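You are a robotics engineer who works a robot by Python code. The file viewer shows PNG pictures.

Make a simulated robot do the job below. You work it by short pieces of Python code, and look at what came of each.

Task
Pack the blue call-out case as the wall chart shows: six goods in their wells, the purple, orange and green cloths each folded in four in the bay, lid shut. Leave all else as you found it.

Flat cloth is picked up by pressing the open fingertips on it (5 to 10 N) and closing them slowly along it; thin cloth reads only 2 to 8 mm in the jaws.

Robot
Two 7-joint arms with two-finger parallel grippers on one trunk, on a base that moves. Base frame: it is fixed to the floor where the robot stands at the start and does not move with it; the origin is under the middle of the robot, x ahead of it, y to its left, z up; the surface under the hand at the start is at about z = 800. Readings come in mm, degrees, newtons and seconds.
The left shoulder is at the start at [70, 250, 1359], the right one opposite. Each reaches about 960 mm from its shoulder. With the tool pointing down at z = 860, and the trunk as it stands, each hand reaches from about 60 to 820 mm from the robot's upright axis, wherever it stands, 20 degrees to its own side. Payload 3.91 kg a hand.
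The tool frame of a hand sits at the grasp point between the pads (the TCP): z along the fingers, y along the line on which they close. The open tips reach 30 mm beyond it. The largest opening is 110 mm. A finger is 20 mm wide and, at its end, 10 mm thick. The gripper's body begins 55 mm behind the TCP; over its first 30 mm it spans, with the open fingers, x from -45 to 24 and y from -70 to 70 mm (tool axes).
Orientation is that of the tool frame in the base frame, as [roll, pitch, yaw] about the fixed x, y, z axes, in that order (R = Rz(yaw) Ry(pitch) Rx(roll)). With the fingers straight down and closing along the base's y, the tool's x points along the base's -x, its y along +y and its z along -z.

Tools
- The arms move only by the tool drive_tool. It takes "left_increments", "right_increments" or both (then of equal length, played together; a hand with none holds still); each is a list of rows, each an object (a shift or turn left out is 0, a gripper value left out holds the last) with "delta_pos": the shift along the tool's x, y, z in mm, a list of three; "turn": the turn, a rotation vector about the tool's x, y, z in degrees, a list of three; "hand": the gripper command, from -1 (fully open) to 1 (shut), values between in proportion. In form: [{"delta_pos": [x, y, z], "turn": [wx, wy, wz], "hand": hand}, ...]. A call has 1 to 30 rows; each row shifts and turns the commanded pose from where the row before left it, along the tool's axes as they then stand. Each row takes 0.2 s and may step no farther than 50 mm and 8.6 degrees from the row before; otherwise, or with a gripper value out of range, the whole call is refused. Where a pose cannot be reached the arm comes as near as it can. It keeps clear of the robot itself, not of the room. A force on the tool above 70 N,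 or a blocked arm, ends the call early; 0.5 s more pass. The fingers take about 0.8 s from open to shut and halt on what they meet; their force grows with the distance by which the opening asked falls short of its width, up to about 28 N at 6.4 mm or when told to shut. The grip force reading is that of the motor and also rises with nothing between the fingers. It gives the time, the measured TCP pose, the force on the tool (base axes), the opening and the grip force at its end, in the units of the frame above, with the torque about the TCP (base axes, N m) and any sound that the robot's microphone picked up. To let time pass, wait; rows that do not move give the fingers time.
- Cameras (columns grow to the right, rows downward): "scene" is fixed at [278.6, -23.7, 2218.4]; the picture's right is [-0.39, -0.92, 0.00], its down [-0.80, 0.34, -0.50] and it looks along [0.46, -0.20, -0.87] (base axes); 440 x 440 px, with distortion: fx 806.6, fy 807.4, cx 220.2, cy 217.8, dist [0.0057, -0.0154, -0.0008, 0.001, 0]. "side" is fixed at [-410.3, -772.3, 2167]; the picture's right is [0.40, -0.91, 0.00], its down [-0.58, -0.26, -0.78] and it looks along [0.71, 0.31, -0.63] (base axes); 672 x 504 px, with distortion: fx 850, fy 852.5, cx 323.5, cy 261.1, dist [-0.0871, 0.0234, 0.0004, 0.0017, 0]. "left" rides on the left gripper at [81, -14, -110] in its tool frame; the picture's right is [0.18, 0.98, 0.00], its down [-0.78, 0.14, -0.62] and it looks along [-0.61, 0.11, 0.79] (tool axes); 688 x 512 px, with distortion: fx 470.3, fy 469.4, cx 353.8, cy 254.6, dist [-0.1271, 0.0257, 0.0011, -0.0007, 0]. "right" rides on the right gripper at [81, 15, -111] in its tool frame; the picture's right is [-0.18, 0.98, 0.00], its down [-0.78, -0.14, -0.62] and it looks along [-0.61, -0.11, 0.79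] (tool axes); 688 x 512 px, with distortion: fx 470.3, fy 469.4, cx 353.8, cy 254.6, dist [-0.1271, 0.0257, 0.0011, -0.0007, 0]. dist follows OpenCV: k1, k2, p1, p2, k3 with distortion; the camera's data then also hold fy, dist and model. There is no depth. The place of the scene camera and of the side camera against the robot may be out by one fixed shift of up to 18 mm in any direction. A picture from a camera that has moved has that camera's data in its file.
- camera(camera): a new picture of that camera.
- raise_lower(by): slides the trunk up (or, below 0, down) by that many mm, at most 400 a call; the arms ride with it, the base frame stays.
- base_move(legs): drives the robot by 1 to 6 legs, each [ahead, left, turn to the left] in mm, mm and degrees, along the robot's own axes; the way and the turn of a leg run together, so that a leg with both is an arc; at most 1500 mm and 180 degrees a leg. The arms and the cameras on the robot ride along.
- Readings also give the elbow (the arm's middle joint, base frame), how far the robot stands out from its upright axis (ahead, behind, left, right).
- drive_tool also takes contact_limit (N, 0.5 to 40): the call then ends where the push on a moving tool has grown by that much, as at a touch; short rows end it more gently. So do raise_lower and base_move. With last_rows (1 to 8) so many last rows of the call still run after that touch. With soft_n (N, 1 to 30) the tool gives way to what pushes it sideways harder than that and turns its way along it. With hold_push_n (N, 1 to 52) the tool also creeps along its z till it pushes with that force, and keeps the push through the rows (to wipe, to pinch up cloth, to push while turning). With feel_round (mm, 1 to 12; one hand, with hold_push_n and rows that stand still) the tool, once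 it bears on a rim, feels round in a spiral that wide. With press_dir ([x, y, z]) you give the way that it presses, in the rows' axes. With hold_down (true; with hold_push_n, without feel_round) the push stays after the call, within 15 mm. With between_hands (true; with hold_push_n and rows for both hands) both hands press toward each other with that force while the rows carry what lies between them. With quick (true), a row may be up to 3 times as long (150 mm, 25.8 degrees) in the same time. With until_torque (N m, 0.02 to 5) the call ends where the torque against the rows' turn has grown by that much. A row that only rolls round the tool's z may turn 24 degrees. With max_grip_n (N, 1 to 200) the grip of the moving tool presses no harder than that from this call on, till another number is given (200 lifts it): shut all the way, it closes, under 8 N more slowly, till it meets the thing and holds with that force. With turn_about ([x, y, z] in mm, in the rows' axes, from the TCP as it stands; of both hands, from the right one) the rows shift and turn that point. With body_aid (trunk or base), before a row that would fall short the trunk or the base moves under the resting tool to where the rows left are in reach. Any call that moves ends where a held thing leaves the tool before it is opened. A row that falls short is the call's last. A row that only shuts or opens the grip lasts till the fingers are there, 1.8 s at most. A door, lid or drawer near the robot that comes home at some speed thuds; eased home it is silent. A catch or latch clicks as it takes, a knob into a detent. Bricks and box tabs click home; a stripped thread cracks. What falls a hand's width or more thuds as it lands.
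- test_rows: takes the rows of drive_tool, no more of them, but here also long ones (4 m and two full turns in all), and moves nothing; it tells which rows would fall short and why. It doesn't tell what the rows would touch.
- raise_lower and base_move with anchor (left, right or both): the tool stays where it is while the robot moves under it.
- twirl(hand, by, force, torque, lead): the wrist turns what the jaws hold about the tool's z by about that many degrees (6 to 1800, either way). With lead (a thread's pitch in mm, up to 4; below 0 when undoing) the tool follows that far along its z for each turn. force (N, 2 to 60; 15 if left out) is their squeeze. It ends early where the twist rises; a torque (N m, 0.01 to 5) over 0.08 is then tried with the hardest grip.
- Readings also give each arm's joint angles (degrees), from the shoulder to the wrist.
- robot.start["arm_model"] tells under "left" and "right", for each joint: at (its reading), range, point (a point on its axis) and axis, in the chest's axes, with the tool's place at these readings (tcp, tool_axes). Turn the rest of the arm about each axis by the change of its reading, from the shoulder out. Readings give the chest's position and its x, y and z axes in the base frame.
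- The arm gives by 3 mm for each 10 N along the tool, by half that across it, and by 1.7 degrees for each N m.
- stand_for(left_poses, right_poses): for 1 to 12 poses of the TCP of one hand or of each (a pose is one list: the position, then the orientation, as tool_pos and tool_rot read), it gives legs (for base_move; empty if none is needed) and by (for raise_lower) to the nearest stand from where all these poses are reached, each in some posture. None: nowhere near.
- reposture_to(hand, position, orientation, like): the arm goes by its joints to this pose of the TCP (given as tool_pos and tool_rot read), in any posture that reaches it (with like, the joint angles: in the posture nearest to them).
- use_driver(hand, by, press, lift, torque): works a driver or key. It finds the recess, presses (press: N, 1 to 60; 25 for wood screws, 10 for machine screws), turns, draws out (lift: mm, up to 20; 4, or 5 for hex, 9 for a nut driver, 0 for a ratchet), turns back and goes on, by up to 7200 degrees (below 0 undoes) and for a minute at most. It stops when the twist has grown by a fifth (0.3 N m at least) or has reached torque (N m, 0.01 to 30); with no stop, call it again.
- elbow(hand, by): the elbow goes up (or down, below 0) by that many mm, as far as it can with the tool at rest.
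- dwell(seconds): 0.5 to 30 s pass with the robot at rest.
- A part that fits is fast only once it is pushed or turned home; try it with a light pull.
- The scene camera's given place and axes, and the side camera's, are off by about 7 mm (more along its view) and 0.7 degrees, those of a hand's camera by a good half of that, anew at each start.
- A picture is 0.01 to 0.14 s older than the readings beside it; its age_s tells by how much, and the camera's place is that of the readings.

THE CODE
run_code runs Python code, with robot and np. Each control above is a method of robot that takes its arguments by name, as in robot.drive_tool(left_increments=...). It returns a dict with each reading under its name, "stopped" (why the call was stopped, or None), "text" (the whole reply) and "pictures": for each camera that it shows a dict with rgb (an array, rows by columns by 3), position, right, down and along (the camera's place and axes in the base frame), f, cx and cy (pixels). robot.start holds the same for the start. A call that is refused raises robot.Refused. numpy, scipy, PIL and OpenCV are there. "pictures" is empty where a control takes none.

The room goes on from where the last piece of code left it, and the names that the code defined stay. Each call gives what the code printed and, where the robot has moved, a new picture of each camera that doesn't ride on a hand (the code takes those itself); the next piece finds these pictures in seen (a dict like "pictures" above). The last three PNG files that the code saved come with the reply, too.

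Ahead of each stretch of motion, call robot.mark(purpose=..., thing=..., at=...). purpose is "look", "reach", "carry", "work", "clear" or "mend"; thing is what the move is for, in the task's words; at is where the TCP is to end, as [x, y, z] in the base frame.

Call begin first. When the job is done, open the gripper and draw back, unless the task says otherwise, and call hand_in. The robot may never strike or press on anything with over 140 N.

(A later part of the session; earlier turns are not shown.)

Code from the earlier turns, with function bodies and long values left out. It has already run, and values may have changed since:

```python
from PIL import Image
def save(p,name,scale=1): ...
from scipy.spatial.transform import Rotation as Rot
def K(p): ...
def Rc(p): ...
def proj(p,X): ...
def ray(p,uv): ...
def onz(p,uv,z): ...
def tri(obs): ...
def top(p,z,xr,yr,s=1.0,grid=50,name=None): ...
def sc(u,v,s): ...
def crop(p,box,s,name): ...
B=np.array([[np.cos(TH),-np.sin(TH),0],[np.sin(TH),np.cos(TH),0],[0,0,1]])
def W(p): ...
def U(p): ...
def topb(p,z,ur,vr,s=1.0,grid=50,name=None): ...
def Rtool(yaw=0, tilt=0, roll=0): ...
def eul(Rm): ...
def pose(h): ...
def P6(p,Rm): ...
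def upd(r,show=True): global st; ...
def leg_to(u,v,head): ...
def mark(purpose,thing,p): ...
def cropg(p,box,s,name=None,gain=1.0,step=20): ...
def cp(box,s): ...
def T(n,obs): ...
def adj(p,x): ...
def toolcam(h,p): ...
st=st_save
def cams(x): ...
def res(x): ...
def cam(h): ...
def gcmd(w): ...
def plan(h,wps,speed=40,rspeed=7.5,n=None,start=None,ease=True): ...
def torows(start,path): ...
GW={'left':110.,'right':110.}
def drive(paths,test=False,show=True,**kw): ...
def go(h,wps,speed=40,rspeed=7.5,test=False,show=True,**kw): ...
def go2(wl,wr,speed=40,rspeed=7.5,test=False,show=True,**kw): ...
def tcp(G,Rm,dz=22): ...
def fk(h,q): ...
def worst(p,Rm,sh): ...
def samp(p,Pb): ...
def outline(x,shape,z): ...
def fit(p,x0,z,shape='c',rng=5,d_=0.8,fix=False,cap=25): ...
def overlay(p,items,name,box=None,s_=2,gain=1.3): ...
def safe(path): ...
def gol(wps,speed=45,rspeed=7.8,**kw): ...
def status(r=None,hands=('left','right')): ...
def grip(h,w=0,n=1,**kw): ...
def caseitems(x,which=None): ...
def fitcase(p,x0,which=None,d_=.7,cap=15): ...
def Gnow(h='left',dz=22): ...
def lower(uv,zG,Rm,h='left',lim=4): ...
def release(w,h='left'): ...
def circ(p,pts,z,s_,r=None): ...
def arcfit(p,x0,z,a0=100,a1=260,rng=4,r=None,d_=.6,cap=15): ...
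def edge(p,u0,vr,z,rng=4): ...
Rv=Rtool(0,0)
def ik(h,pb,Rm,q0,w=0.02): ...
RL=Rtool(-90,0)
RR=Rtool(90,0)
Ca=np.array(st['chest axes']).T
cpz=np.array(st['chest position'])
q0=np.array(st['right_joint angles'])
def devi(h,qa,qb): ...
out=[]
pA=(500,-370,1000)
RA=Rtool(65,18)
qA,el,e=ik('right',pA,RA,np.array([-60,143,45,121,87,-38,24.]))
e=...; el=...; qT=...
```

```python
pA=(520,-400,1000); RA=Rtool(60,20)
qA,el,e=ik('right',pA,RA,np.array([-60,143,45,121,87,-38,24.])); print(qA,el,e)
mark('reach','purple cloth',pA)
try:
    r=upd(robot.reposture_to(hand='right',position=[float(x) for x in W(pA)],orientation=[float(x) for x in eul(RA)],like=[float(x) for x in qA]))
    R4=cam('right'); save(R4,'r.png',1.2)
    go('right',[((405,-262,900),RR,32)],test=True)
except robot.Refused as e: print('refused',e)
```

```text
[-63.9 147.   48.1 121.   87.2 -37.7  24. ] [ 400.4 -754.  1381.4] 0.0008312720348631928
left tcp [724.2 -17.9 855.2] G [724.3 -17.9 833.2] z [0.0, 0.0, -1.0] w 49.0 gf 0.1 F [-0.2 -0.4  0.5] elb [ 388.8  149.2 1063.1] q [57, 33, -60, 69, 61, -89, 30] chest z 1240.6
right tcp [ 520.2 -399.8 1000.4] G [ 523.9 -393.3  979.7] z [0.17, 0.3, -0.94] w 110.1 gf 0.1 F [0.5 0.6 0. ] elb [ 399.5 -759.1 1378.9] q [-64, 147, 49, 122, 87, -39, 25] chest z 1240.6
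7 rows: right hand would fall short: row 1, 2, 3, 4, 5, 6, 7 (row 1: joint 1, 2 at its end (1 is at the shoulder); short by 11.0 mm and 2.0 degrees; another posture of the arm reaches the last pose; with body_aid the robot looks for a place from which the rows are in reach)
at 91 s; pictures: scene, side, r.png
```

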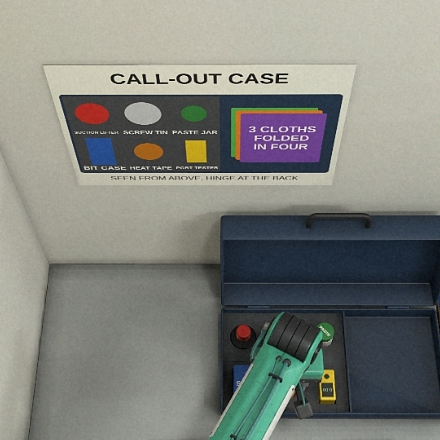

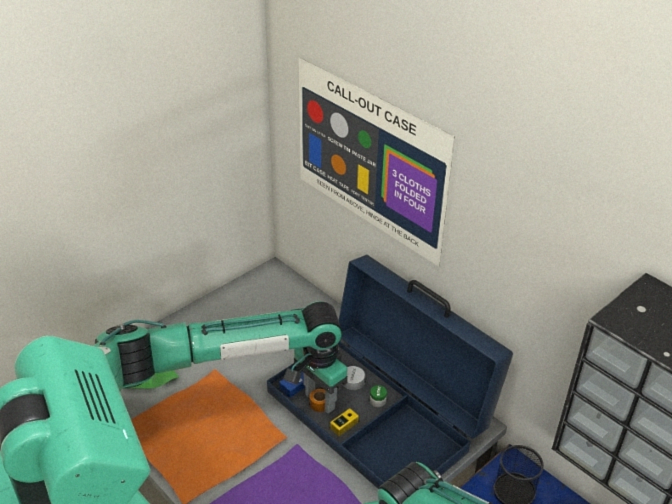

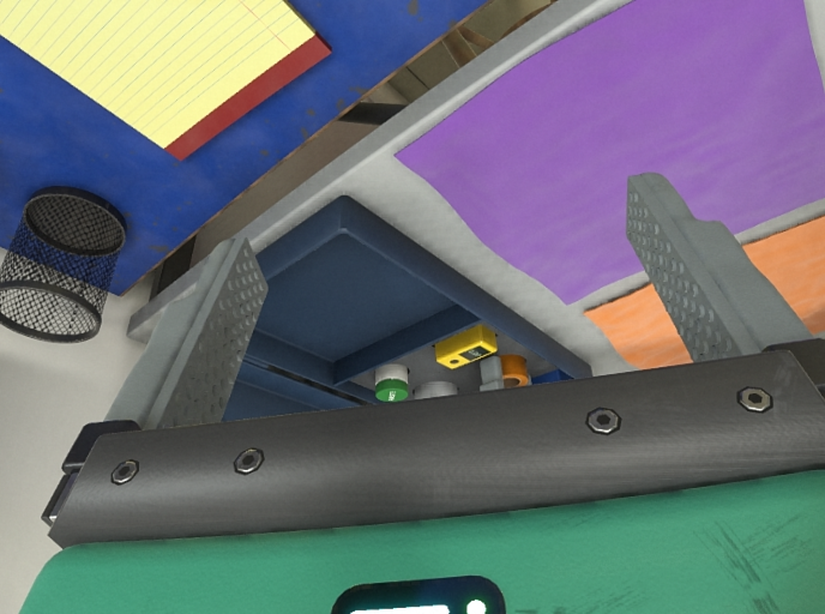

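```python
upd(robot.elbow(hand='right',by=-250))
topb(R4,803,(330,680),(-350,100),1.5,50,'t.png')
g=Gnow('left')
wl=[((715,-18,905),Rv,49),((540,-60,930),Rtool(-50,0),36),((402,-86,895),RL,32)]
wr=[((402,-256,895),RR,32)]
go2(wl,wr,speed=45,test=True); safe(plan('left',wl))
```

```text
left tcp [724.3 -18.3 855.1] G [724.3 -18.3 833.1] z [0.0, 0.0, -1.0] w 49.0 gf 0.1 F [ 0.  -0.3  0.1] elb [ 388.8  149.2 1063.1] q [57, 33, -60, 69, 61, -89, 30] chest z 1241.1
right tcp [ 520.1 -400.2 1000.1] G [ 523.8 -393.6  979.4] z [0.17, 0.3, -0.94] w 110.1 gf 0.2 F [0.6 0.7 0.2] elb [ 399.6 -764.4 1369.1] q [-66, 146, 51, 122, 86, -40, 25] chest z 1241.1
16 rows: right hand would fall short: row 2, 3, 4, 5, 6, 7, 8, 9, 10, 11, 12, 13, 14, 15, 16 (row 2: joint 1, 2 at its end (1 is at the shoulder); short by 15.0 mm and 2.0 degrees; another posture of the arm reaches the last pose; with body_aid the robot looks for a place from which the rows are in reach)
max reach 656 worst elbow v 269
at 92 s; pictures: scene, side, t.png
```

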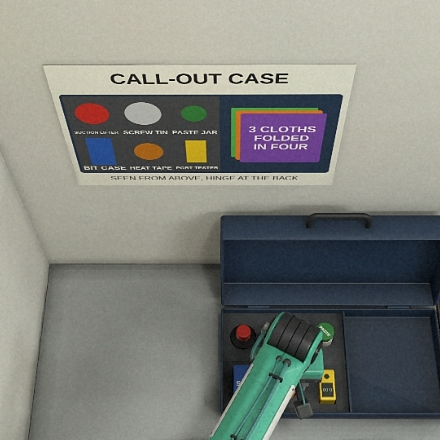

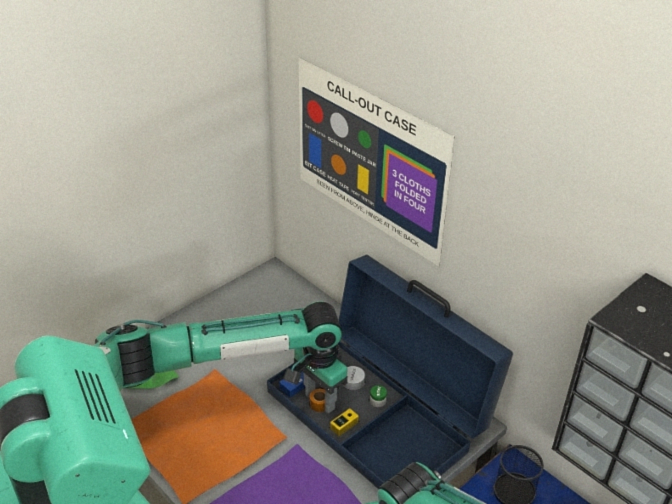

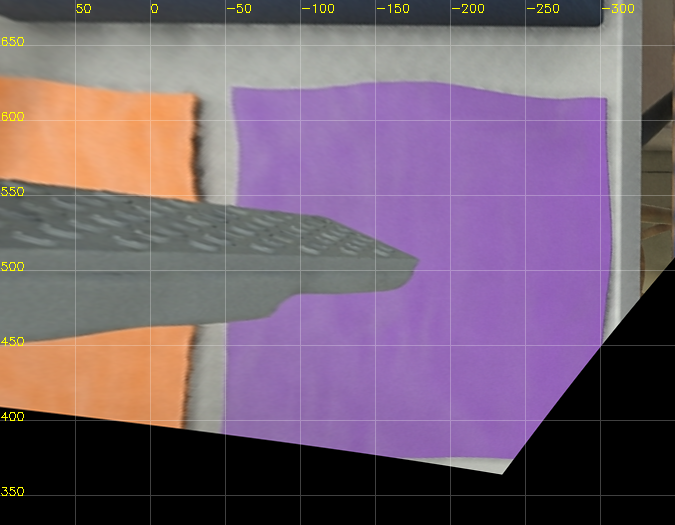

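```python
q0=np.array(st['right_joint angles']); out=[]
rng_=np.random.default_rng(0)
for i in range(2500):
    q=np.array([rng_.uniform(-10,65),rng_.uniform(30,84),rng_.uniform(-80,10),rng_.uniform(115,142),rng_.uniform(50,110),rng_.uniform(-105,-45),rng_.uniform(-10,50)])
    p,R_,pts=fk('right',q); pb=U(Ca@p+cpz); el=U(Ca@pts[3]+cpz)
    if pb[0]<330 or pb[2]<1000 or el[2]<1080 or pb[1]<-640: continue
    dv=devi('right',q0,q)
    if dv[0]<190 and dv[1]<40: out.append((dv,q,pb,el,U(Ca@R_[:,2])))
out.sort(key=lambda o:-o[2][1]); print(len(out))
for o in out[:15]: print(np.round(o[0]),o[1].round(),o[2].round(),o[3].round(),np.round(o[4],2).tolist())
```

```text
261
[ 182.    0. -946.] [ 20.  64. -16. 138. 109. -47.  36.] [ 427. -465. 1145.] [ 164. -905. 1081.] [0.2, 0.92, -0.34]
[ 189.    4. -946.] [  3.  67. -20. 141. 100. -50.  41.] [ 354. -467. 1019.] [ 111. -914. 1083.] [0.05, 0.85, -0.53]
[ 178.    0. -947.] [ 35.  70. -32. 135.  96. -47.  10.] [ 472. -491. 1124.] [ 181. -921. 1135.] [0.34, 0.78, -0.52]
[ 167.    0. -946.] [  9.  67. -21. 134.  95. -51.   7.] [ 423. -503. 1016.] [ 127. -914. 1087.] [0.2, 0.78, -0.59]
[ 167.    0. -946.] [ 22.  76. -32. 137. 103. -50.  19.] [ 402. -505. 1044.] [ 140. -933. 1151.] [0.12, 0.76, -0.64]
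[ 186.    0. -946.] [ 63.  76. -43. 136.  99. -49.   7.] [ 478. -505. 1234.] [ 191. -932. 1204.] [0.47, 0.73, -0.5]
[ 155.    0. -946.] [ 31.  69. -20. 140.  86. -60.  34.] [ 458. -510. 1143.] [ 178. -918. 1124.] [0.44, 0.66, -0.61]
[ 144.    0. -946.] [ 13.  66. -15. 141.  73. -54.  25.] [ 456. -511. 1078.] [ 142. -911. 1085.] [0.49, 0.64, -0.59]
[ 159.    0. -946.] [ 43.  83. -42. 142. 101. -47.  15.] [ 415. -513. 1114.] [ 139. -942. 1206.] [0.28, 0.71, -0.65]
[ 166.    0. -947.] [ 56.  80. -36. 138. 105. -48.  -5.] [ 454. -513. 1232.] [ 163. -938. 1210.] [0.44, 0.75, -0.5]
[ 149.    0. -946.] [ 38.  73. -14. 141.  89. -51.  14.] [ 462. -514. 1248.] [ 175. -928. 1159.] [0.59, 0.7, -0.41]
[ 169.    0. -946.] [ 41.  66. -13. 131. 107. -54.   9.] [ 487. -517. 1281.] [ 211. -910. 1129.] [0.43, 0.85, -0.32]
[ 142.    0. -946.] [ 36.  75. -10. 140. 103. -53.  -3.] [ 443. -518. 1254.] [ 164. -932. 1167.] [0.48, 0.76, -0.44]
[ 161.    0. -947.] [ 47.  70. -11. 140. 110. -72.  35.] [ 405. -518. 1257.] [ 200. -923. 1163.] [0.35, 0.71, -0.62]
[ 127.    0. -947.] [ 28.  78.  -6. 139. 109. -45.  36.] [ 445. -521. 1250.] [ 142. -938. 1177.] [0.46, 0.81, -0.38]
at 92 s; pictures: none, as the robot has not moved
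```

```python
qB=np.array([24,70,-34,134,96,-53,14.]); p,R_,pts=fk('right',qB); pB=Ca@p+cpz; RB=Ca@R_; RB=Rot.from_matrix(RB).as_matrix(); print(U(pB),devi('right',q0,qB))
for t in np.linspace(0,1,7):
    p,R_,pts=fk('right',q0+t*(qB-q0)); print(U(Ca@p+cpz),end=' ')
mark('reach','purple cloth',U(pB))
try:
    r=upd(robot.reposture_to(hand='right',position=[float(x) for x in pB],orientation=[float(x) for x in eul(RB)],like=[float(x) for x in qB]))
    r=go2(wl,wr,speed=45,test=True)
    if 'every row is in reach' in r['text']:
        mark('reach','purple cloth',(402,-256,895))
        go2(wl,wr,speed=45)
        L19=cam('left'); R5=cam('right')
        Image.fromarray(np.hstack([L19['rgb'],R5['rgb']])).save('l.png')
        Image.fromarray(np.hstack([topb(p,803,(330,680),(-350,50),1.8,50) for p in(L19,R5)])).save('t.png')
except robot.Refused as e: print('refused',e)
```

```text
[ 428.1 -498.1 1025.9] (np.float64(187.34721010887148), np.float64(0.0), np.float64(-946.4970851426923))
[ 516.3 -397.2 1002.6] [ 539.1 -533.6 1037. ] [ 520.3 -631.6 1056.2] [ 486.2 -674.7 1049.6] [ 459.2 -658.9 1029.1] [ 444.1 -593.4 1016.3] [ 428.1 -498.1 1025.9] left tcp [724.4 -18.5 855.6] G [724.5 -18.5 833.6] z [0.0, 0.0, -1.0] w 49.0 gf 0.1 F [-0.2 -0.5  0.2] elb [ 389.  148. 1063.] q [57, 32, -60, 68, 61, -89, 30] chest z 1241.1
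right tcp [ 428.7 -498.3 1025.9] G [ 431.9 -481.9 1011.6] z [0.15, 0.74, -0.65] w 110.1 gf 0.1 F [0.8 0.9 0.5] elb [ 159.5 -920.6 1111.2] q [24, 70, -33, 135, 95, -53, 15] chest z 1241.1
16 rows: every row is in reach
left tcp [402.6 -85.6 893.6] G [402.7 -85.6 871.6] z [0.0, 0.0, -1.0] w 32.0 gf 0.0 F [ 0.1 -0.4  0.3] elb [ 280.7  263.9 1080.2] q [48, 55, -73, 133, 60, -92, -16] chest z 1240.4
right tcp [ 401.6 -256.3  894.4] G [ 401.6 -256.5  872.4] z [0.0, -0.01, -1.0] w 31.0 gf 0.0 F [0.3 0.2 0. ] elb [ 420.2 -621.9 1031. ] q [58, 13, -84, 114, 60, -100, 6] chest z 1240.4
at 100 s; pictures: scene, side, l.png, t.png
```

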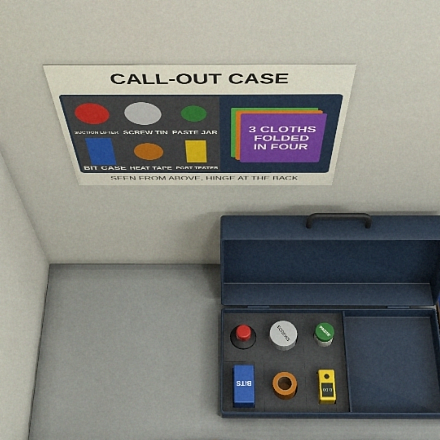

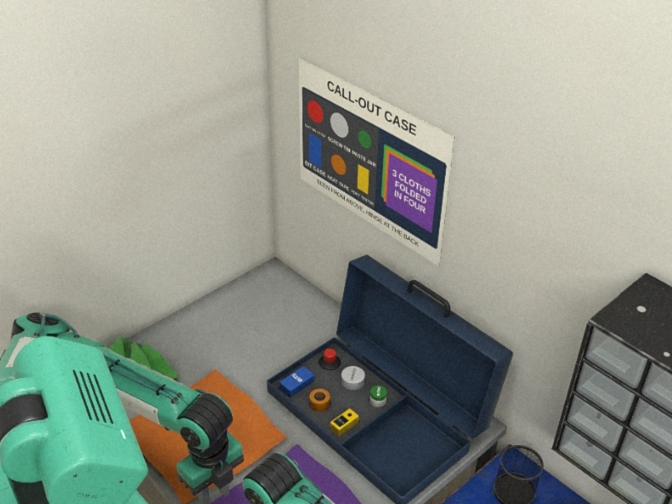

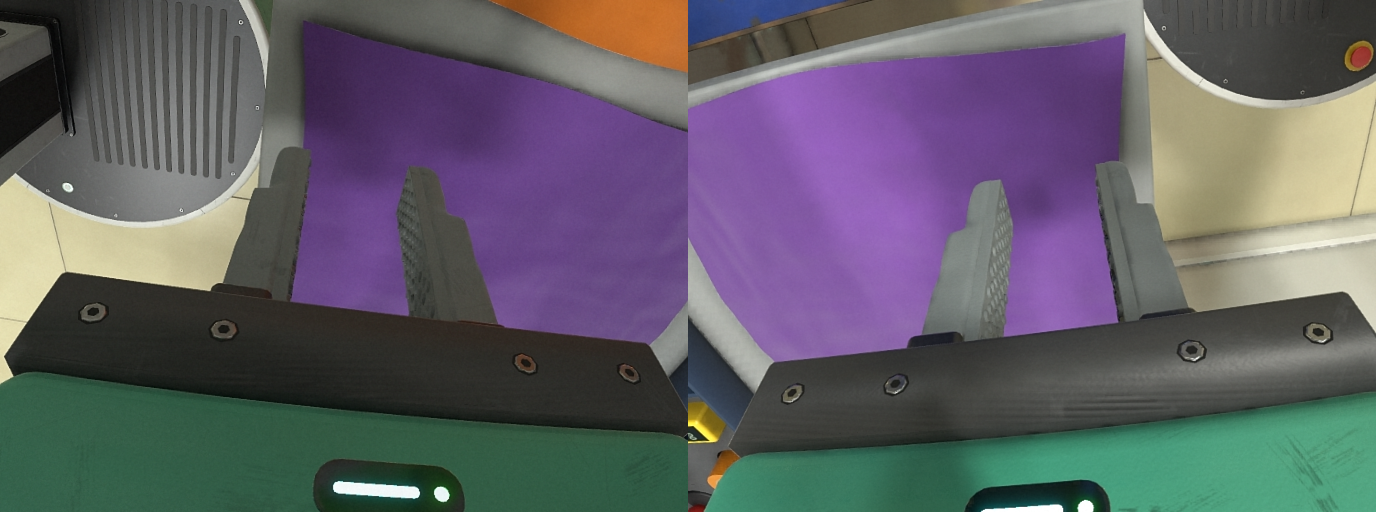

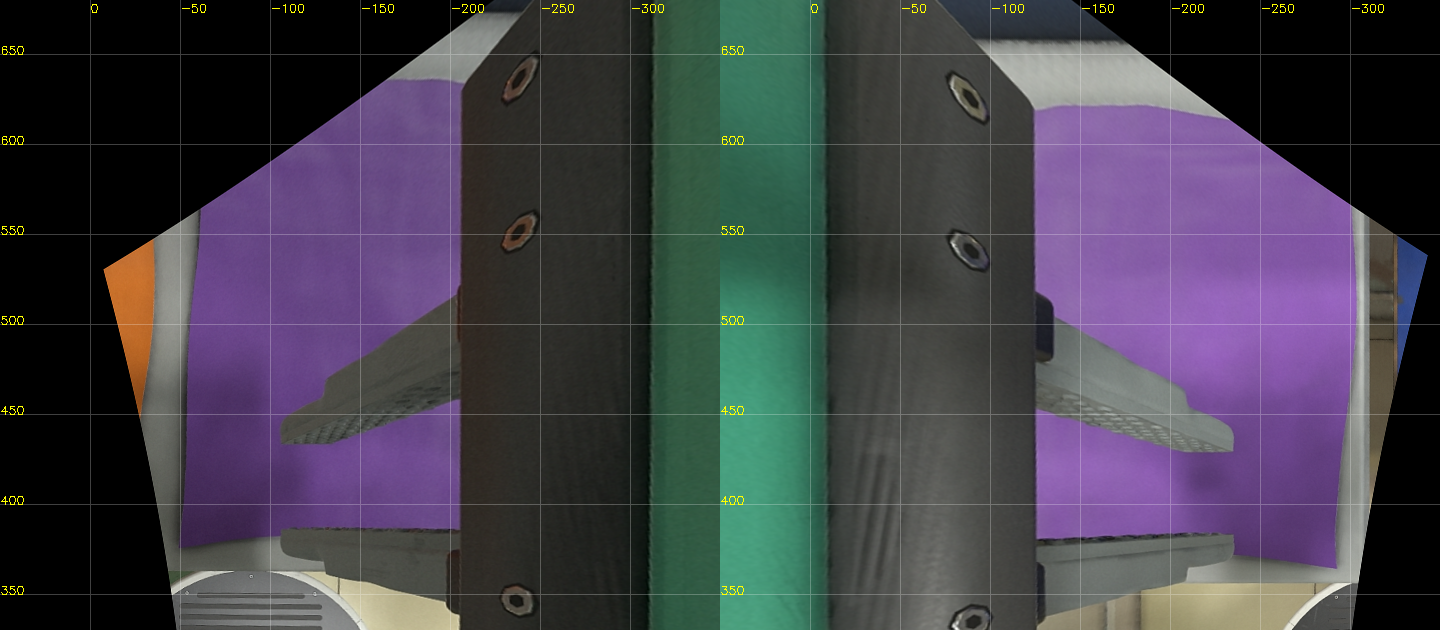

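```python
def both(name='l.png',s_=1.0):
    a_=cam('left'); b_=cam('right'); im=Image.fromarray(np.hstack([a_['rgb'],b_['rgb']]))
    if s_!=1: im=im.resize((int(im.width*s_),int(im.height*s_)),Image.LANCZOS)
    im.save(name); return a_,b_
def pinch(hands,n=6,push=7,still=2,grip_n=200):
    rows={}
    for h in hands:
        w=GW[h]; rows[h+'_increments']=[{'hand':gcmd(w)}]*still+[{'hand':gcmd(x)} for x in np.linspace(w,0,n+1)[1:]]+[{'hand':1.0}]
    r=upd(robot.drive_tool(**rows,hold_push_n=push,max_grip_n=grip_n))
    for h in hands: GW[h]=0
    return r
mark('reach','purple cloth',(395,-256,833))
go2([((407,-86,838),RL,32)],[((395,-256,838),RR,32)],speed=22)
mark('work','purple cloth',(395,-256,832))
r=pinch(['left','right']); print(r['text'][:600])
both('l.png',1.2);
```

```text
left tcp [407.2 -86.8 838.8] G [407.1 -86.8 816.8] z [-0.01, -0.0, -1.0] w 32.0 gf 0.0 F [-0.3 -0.7 -0.4] elb [ 273.6  257.6 1060.1] q [44, 53, -76, 127, 55, -87, -18] chest z 1240.4
right tcp [ 395.2 -255.2  838.2] G [ 395.1 -255.1  816.2] z [-0.0, 0.0, -1.0] w 31.0 gf 0.1 F [0.4 0.3 0.1] elb [ 402.3 -626.2 1006.8] q [53, 14, -88, 110, 54, -95, 4] chest z 1240.4
left tcp [406.4 -87.  833.8] G [406.4 -87.  811.8] z [0.0, -0.0, -1.0] w 2.2 gf 28.1 F [0.4 0.6 8.8] elb [ 271.8  256.8 1057. ] q [43, 53, -76, 127, 54, -87, -18] chest z 1240.5
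right tcp [ 394.1 -255.1  831.8] G [ 394.2 -255.   809.8] z [0.01, 0.01, -1.0] w 0.0 gf 20.4 F [-0.3 -0.2  6. ] elb [ 400.2 -626.9 1004.1] q [53, 14, -89, 110, 53, -94, 4] chest z 1240.5
time_s: 105.2
left_tool_pos: [339.3, -240.1, 833.8]
left_tool_rot: [180.0, 0.0, 66.8]
left_contact_force: [0.6, 0.4, 8.8]
left_mean force: [0.16, -0.7, 5.91]
left_moment: [0.14, 0.02, 0.0]
left_gripper_width: 2.2
left_finger_force: 28.1
left_joint angles: [43.2, 53.0, -75.7, 126.6, 53.8, -86.8, -18.5]
left_elbow: [351.0, 128.9, 1057.0]
right_tool_pos: [261.7, -389.7, 831.8]
right_tool_rot: [-179.7, 0.3, -113.2]
right_contact_force: [-0.4, -0.1, 6.0]
right_mean force: [-0.41, 0.14, 5.74]
right_moment: [0.03, 0.1, 0.01]
right_gripper_width: 0.0
right_finger_force: 20.4
right_joint angles: [53.0,
at 105 s; pictures: scene, side, l.png
```

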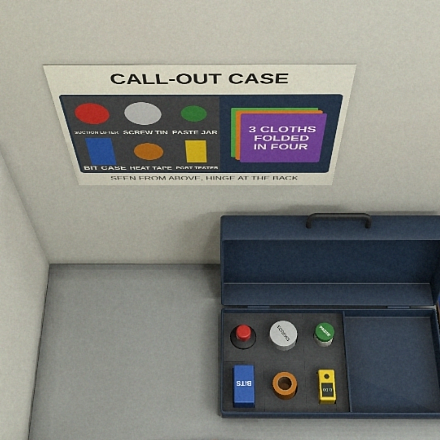

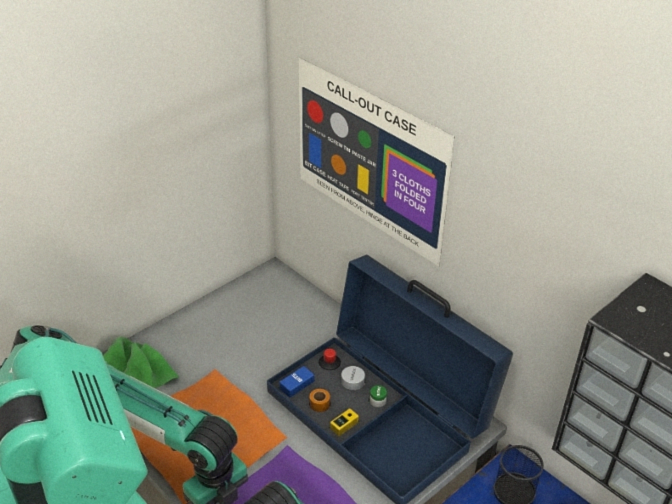

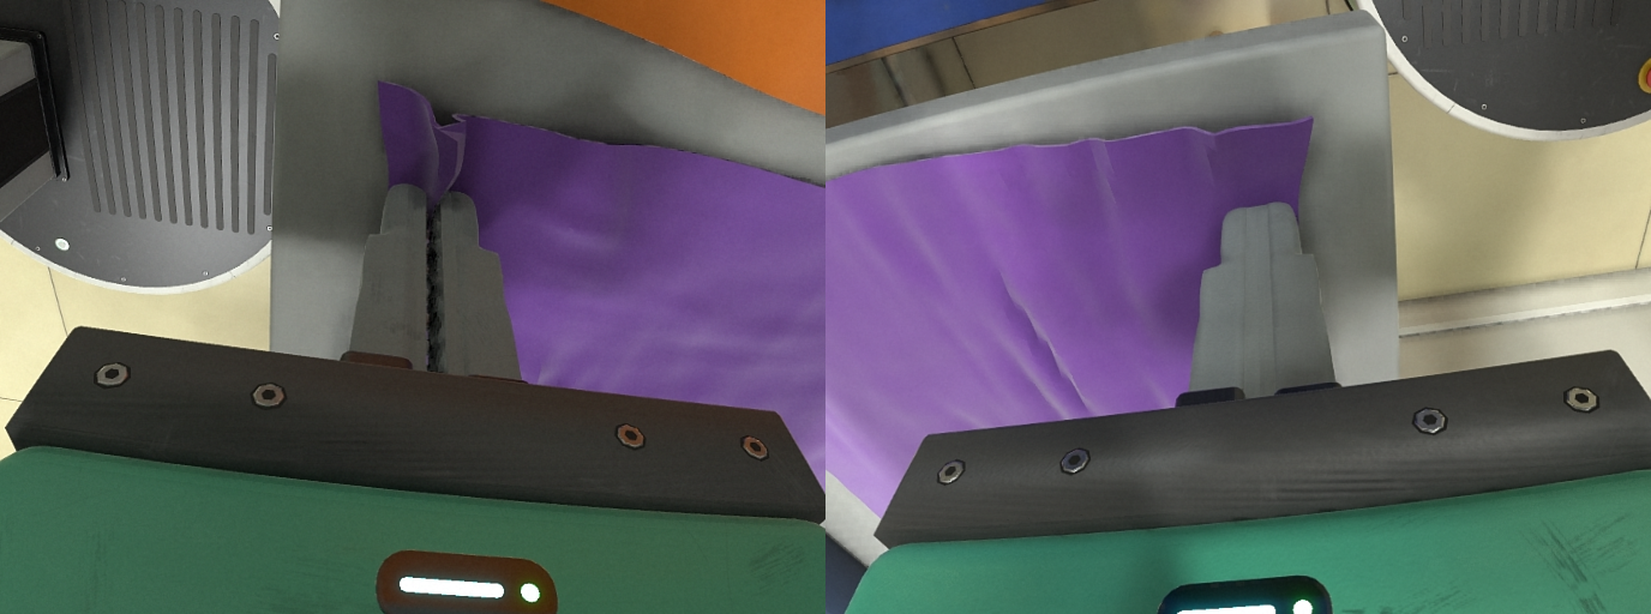

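```python
SHOW=['right']
mark('mend','purple cloth',(411,-255,832))
go('right',[((396,-255,844),RR,8),((411,-255,844),RR,34),((411,-255,836),RR,34)],speed=10)
def FM(h): return U(st[h+'_contact_force']),U(st[h+'_moment'])
F0,M0=FM('right')
def press(hands,push=8,n=4):
    return upd(robot.drive_tool(**{h+'_increments':[{'hand':gcmd(GW[h])}]*n for h in hands},hold_push_n=push))
r=press(['right'],9)
F1,M1=FM('right'); print(F1-F0,np.round(M1-M0,3).tolist(),st['right_tool_rot'])
save(cam('right'),'r.png',1.4)
```

```text
right tcp [ 411.1 -255.5  833.5] G [ 411.1 -255.5  811.5] z [-0.0, 0.0, -1.0] w 33.0 gf 0.1 F [0.3 0.1 0.2] elb [ 403.4 -626.8 1009. ] q [54, 14, -88, 108, 54, -94, 2] chest z 1240.4
right tcp [ 411.4 -255.6  831.3] G [ 411.2 -255.5  809.3] z [-0.01, 0.0, -1.0] w 33.3 gf 0.1 F [-1.1 -0.8 10.1] elb [ 402.5 -627.1 1008. ] q [54, 14, -88, 108, 54, -94, 2] chest z 1240.6
[-1.4 -0.9  9.9] [-0.03, 0.172, -0.01] [179.6, 0.2, -113.6]
at 108 s; pictures: scene, side, r.png
```

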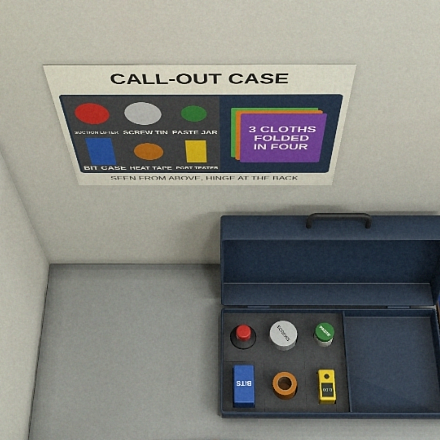

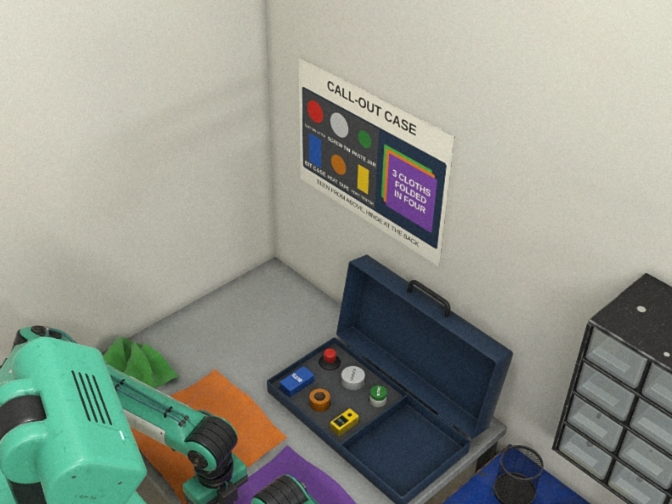

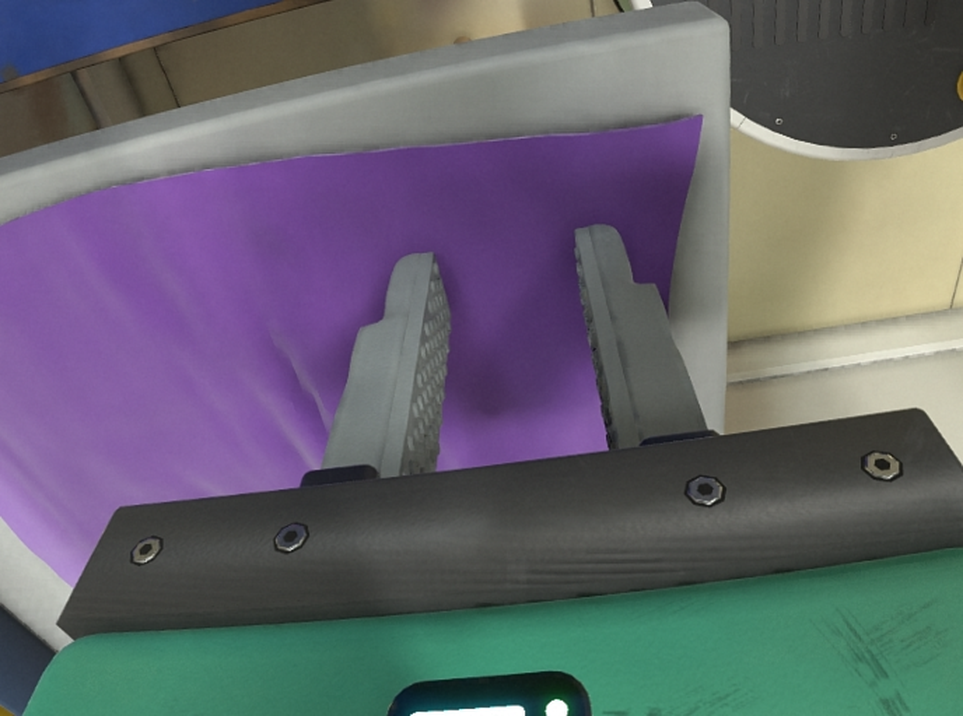

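```python
def lean(Rm,dv=0,du=0): return B@Rot.from_euler('yx',[dv,du],degrees=True).as_matrix()@B.T@Rm
RR2=lean(RR,0.5)
go('right',[((410,-255,840),RR2,34),((401,-255,840),RR2,34),((401,-255,837),RR2,34)],speed=8)
F0,M0=FM('right')
r=press(['right'],9,3)
F1,M1=FM('right'); dF=F1-F0; dM=M1-M0; x_=(-0.03*dF[0]-dM[1])/dF[2]*1000; print(dF,np.round(dM,3).tolist(),'load centre',x_)
if abs(x_)<11:
    pinch(['right'],n=8,push=9,still=1)
save(cam('right'),'r.png',1.4)
```

```text
right tcp [ 401.4 -255.1  833.7] G [ 401.2 -255.3  811.7] z [-0.01, -0.01, -1.0] w 33.0 gf 0.1 F [0.4 0.1 0.1] elb [ 402.6 -624.7 1006. ] q [53, 13, -88, 109, 54, -95, 3] chest z 1240.4
right tcp [ 400.8 -255.   831.5] G [ 400.6 -255.2  809.5] z [-0.01, -0.01, -1.0] w 33.0 gf 0.0 F [ 1.  -0.8 11.2] elb [ 401.9 -625.2 1005.1] q [53, 13, -88, 109, 54, -95, 3] chest z 1240.7
[ 0.6 -0.8 11.1] [-0.001, 0.13, 0.0] load centre -13.27264914535456
at 110 s; pictures: scene, side, r.png
```

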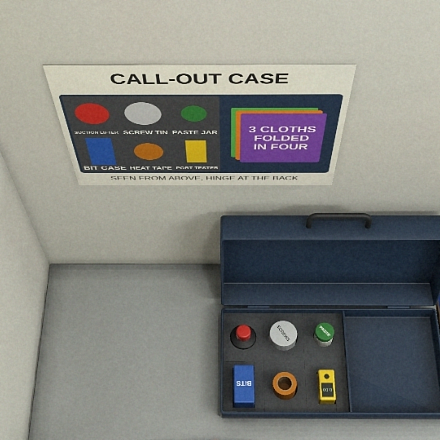

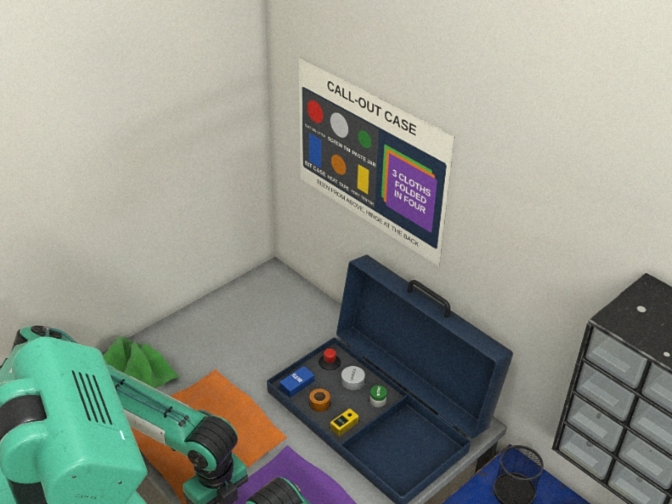

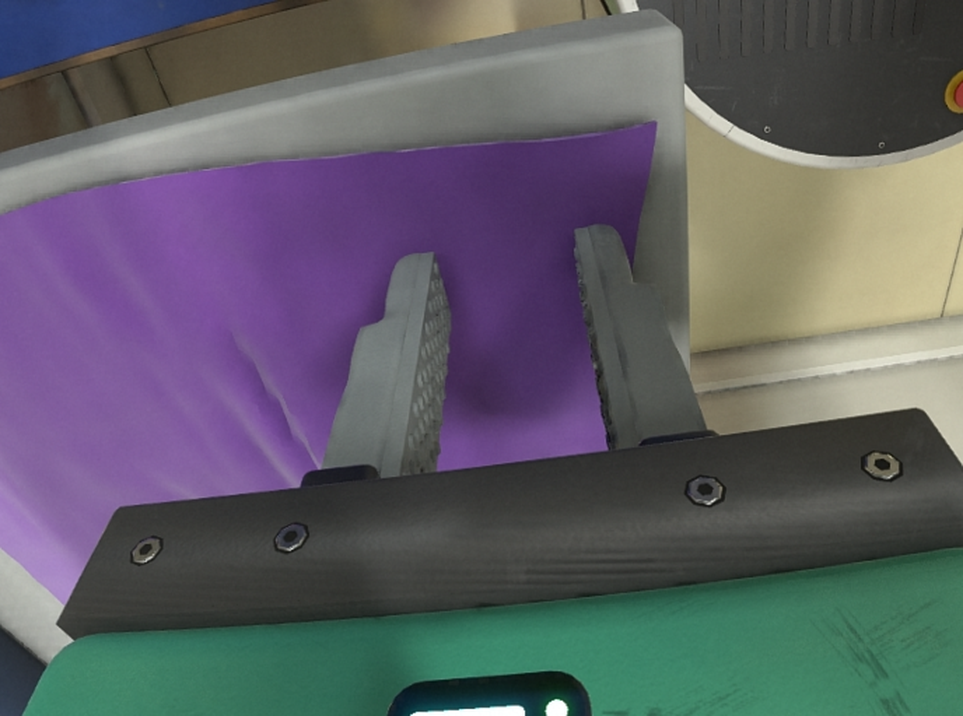

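```python
def centre(h,F0,M0):
    F1,M1=FM(h); dF=F1-F0; dM=M1-M0
    return np.array([(-0.03*dF[0]-dM[1])/dF[2]*1000,(dM[0]-0.03*dF[1])/dF[2]*1000]),dF[2]
def rollrows(h,dv=0,du=0,n=2):
    p,Rm=pose(h); w=Rm.T@W((du,dv,0))
    return [{'turn':[float(x) for x in w],'hand':gcmd(GW[h])}]+[{'hand':gcmd(GW[h])}]*n
upd(robot.drive_tool(right_increments=rollrows('right',0.7),hold_push_n=9,turn_about=[0,0,30]))
c_,fz=centre('right',F0,M0); print(c_,fz)
if abs(c_[0])<9:
    pinch(['right'],n=8,push=9,still=1)
save(cam('right'),'r.png',1.4)
```

```text
right tcp [ 401.3 -255.   831.6] G [ 401.  -255.1  809.6] z [-0.02, -0.01, -1.0] w 33.0 gf 0.1 F [-1.3 -1.   9.8] elb [ 401.9 -625.2 1005.1] q [53, 13, -88, 108, 55, -95, 2] chest z 1240.5
[14.1  3.7] 9.700000000000001
at 111 s; pictures: scene, side, r.png
```

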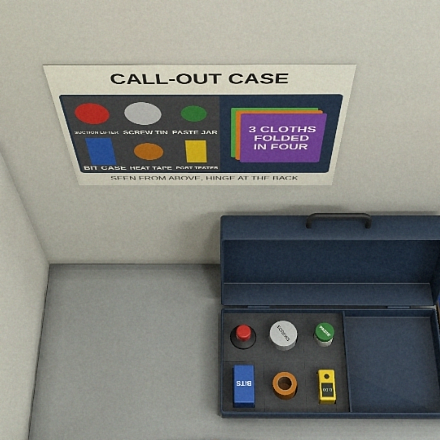

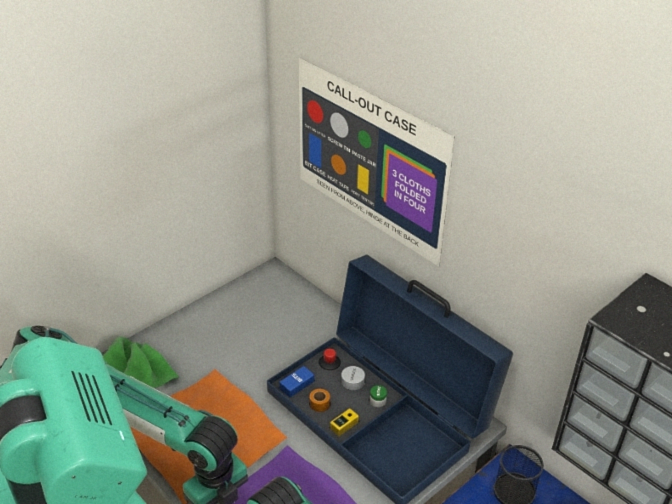

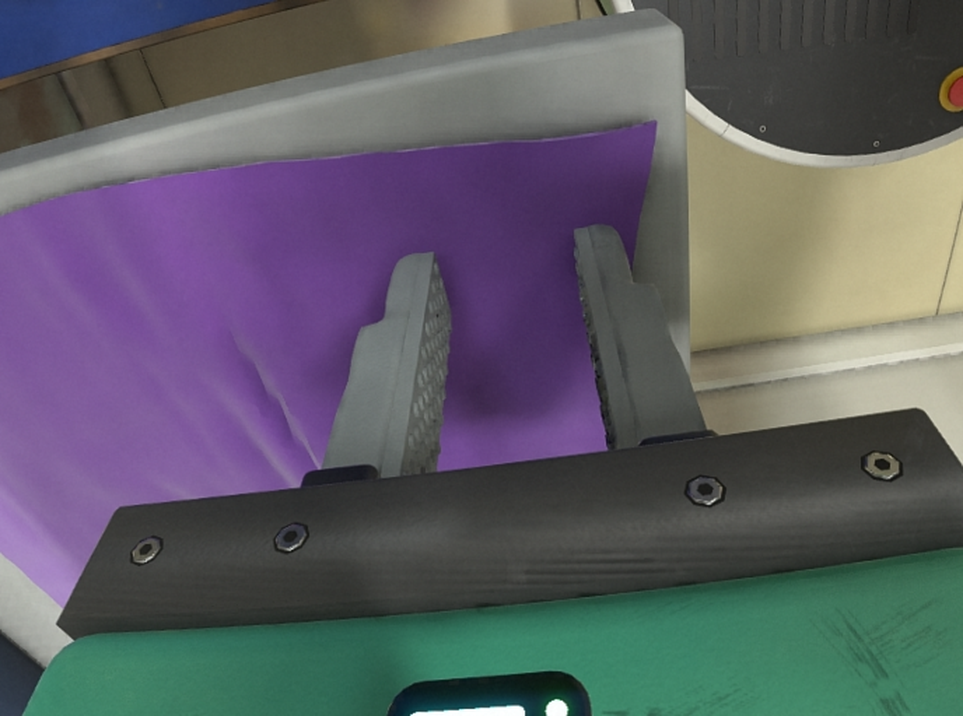

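```python
rows=rollrows('right',-0.34,n=1)+[{'hand':gcmd(x)} for x in np.linspace(33,0,9)[1:]]+[{'hand':1.0}]
upd(robot.drive_tool(right_increments=rows,hold_push_n=9,turn_about=[0,0,30],max_grip_n=200)); GW['right']=0
SHOW=['left','right']; status()
both('l.png',1.2);
```

```text
right tcp [ 401.4 -254.7  831.5] G [ 401.1 -254.7  809.5] z [-0.01, -0.0, -1.0] w 2.2 gf 27.4 F [0.7 0.1 6.5] elb [ 401.9 -625.2 1005.1] q [53, 13, -88, 108, 54, -94, 2] chest z 1240.5
left tcp [406.4 -87.  833.8] G [406.4 -87.  811.8] z [0.0, 0.0, -1.0] w 2.2 gf 27.8 F [0.2 0.5 8.8] elb [ 271.8  256.9 1057. ] q [43, 53, -76, 127, 54, -87, -18] chest z 1240.5
right tcp [ 401.4 -254.7  831.5] G [ 401.1 -254.7  809.5] z [-0.01, -0.0, -1.0] w 2.2 gf 27.4 F [0.7 0.1 6.5] elb [ 401.9 -625.2 1005.1] q [53, 13, -88, 108, 54, -94, 2] chest z 1240.5
at 115 s; pictures: scene, side, l.png
```

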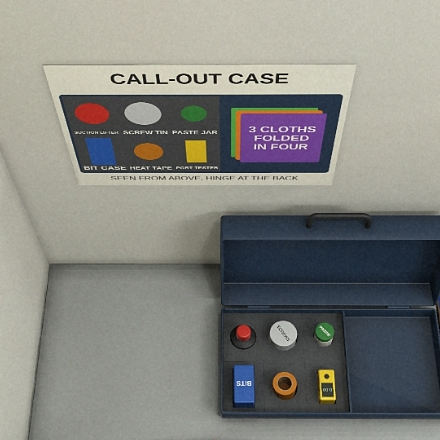

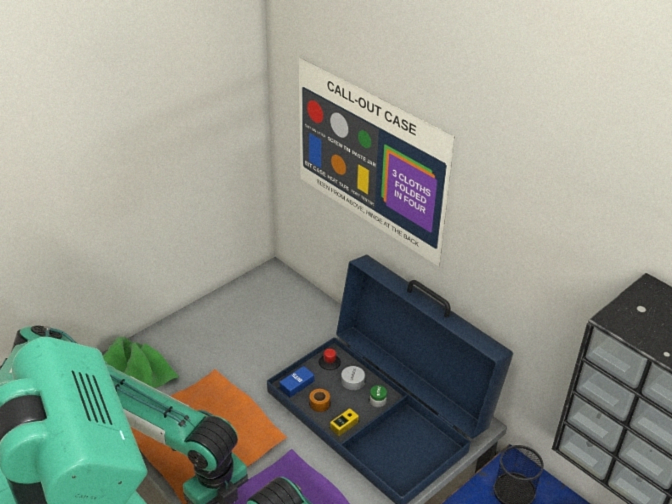

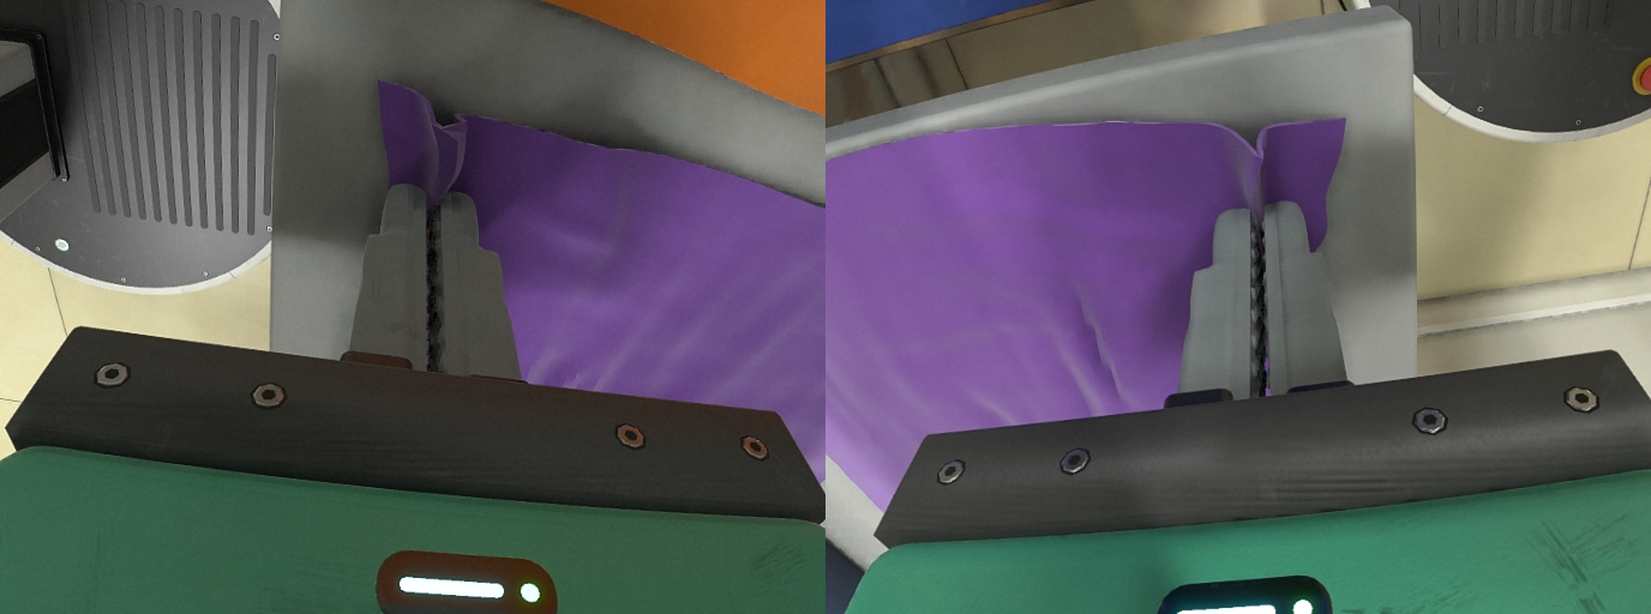

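```python
def tip(h):
    return Gnow(h,30)
def ttcp(Tp,Rm): return tcp(Tp,Rm,30)
def foldpath(h,dirv,S,tilt=25,hend=12,H=72,z0=None):
    t0=tip(h); R_=pose(h)[1]; dirv=np.array([dirv[0],dirv[1],0.]); ax=np.cross([0,0,1.],dirv); o=[]
    if z0 is not None: t0[2]=z0
    for fs,fh,ft in[(.06,.38,0),(.27,.85,.15),(.52,1,.5),(.77,.76,.85),(1,hend/H,1)]:
        Rm=lean(R_,tilt*ft*ax[1],tilt*ft*ax[0]); o.append((ttcp(t0+dirv*S*fs+[0,0,H*fh],Rm),Rm,0))
    return o
wl=foldpath('left',(1,0),158,hend=16); wr=foldpath('right',(1,0),158,hend=16)
r=go2(wl,wr,speed=17,test=True); assert 'every row is in reach' in r['text'] and safe(plan('left',wl))
mark('work','purple cloth',wr[-1][0])
go2(wl,wr,speed=17)
a_,b_=both('l.png',1.2)
Image.fromarray(np.hstack([topb(p,804,(430,680),(-350,0),2,50) for p in(a_,b_)])).save('t.png'); print(tip('left'),tip('right'))
```

```text
16 rows: every row is in reach
max reach 614 worst elbow v 262
left tcp [577.1 -87.  843.5] G [567.8 -86.9 823.6] z [-0.42, 0.0, -0.91] w 2.2 gf 27.9 F [ 0.3 -1.5 -0.2] elb [ 380.4  158.7 1057.8] q [56, 34, -71, 82, 81, -103, -44] chest z 1240.5
right tcp [ 571.6 -255.   842.1] G [ 562.2 -255.1  822.2] z [-0.43, -0.0, -0.9] w 2.2 gf 28.2 F [-0.1  0.7  0.1] elb [ 436.2 -558.3 1044.9] q [60, 4, -76, 65, 79, -101, -31] chest z 1240.5
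[564.5 -86.9 816.3] [ 558.8 -255.1  815. ]
at 119 s; pictures: scene, side, l.png, t.png
```

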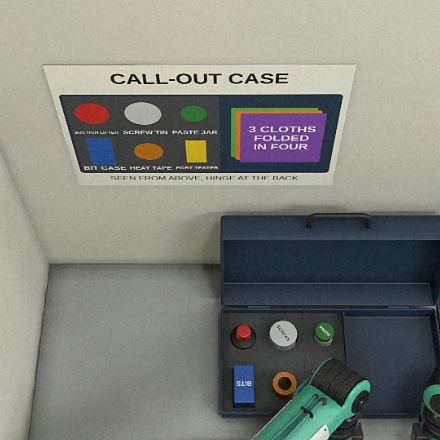

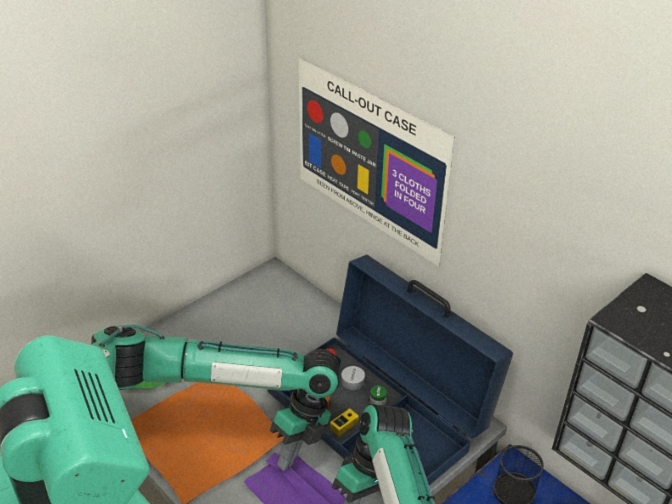

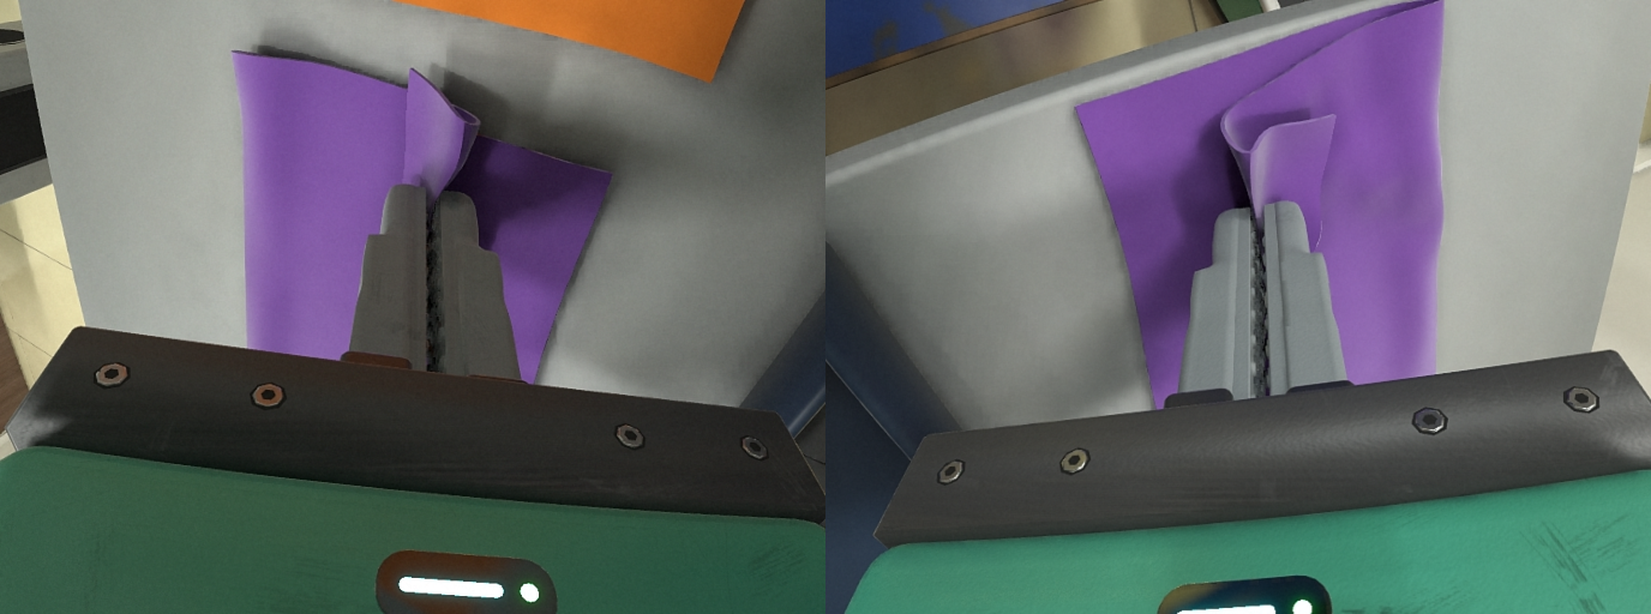

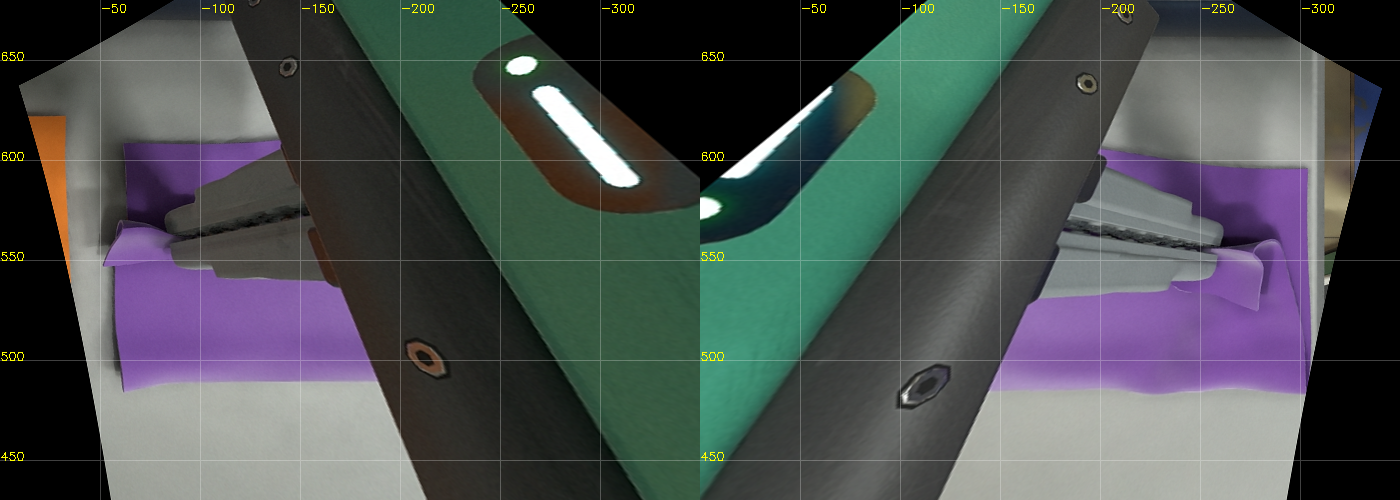

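```python
mark('clear','purple cloth',(590,-258,900))
wl=[];wr=[]
for h,w in(('left',wl),('right',wr)):
    t0=tip(h); Rm=pose(h)[1]
    w+=[(ttcp(t0+[1,-3,5],Rm),Rm,20),(ttcp(t0+[6,-3,12],Rm),Rm,44),(ttcp(t0+[14,-3,28],Rm),Rm,50),(ttcp(t0+[14,-3,70],lean(Rm,-12)),lean(Rm,-12),50)]
go2(wl,wr,speed=9)
a_,b_=both('l.png',1.2)
Image.fromarray(np.hstack([topb(p,805,(430,680),(-350,0),2,50) for p in(a_,b_)])).save('t.png')
```

```text
left tcp [586.4 -90.2 915.2] G [581.3 -90.1 893.8] z [-0.23, 0.01, -0.97] w 50.2 gf 0.1 F [ 0.2 -0.  -0.1] elb [ 380.3  185.9 1096. ] q [62, 39, -71, 94, 79, -101, -37] chest z 1240.4
right tcp [ 580.9 -258.2  914. ] G [ 575.7 -258.3  892.6] z [-0.24, -0.0, -0.97] w 50.2 gf 0.0 F [ 0.2 -0.2  0. ] elb [ 450.5 -587.  1078. ] q [65, 8, -75, 78, 76, -100, -23] chest z 1240.4
at 121 s; pictures: scene, side, l.png, t.png
```

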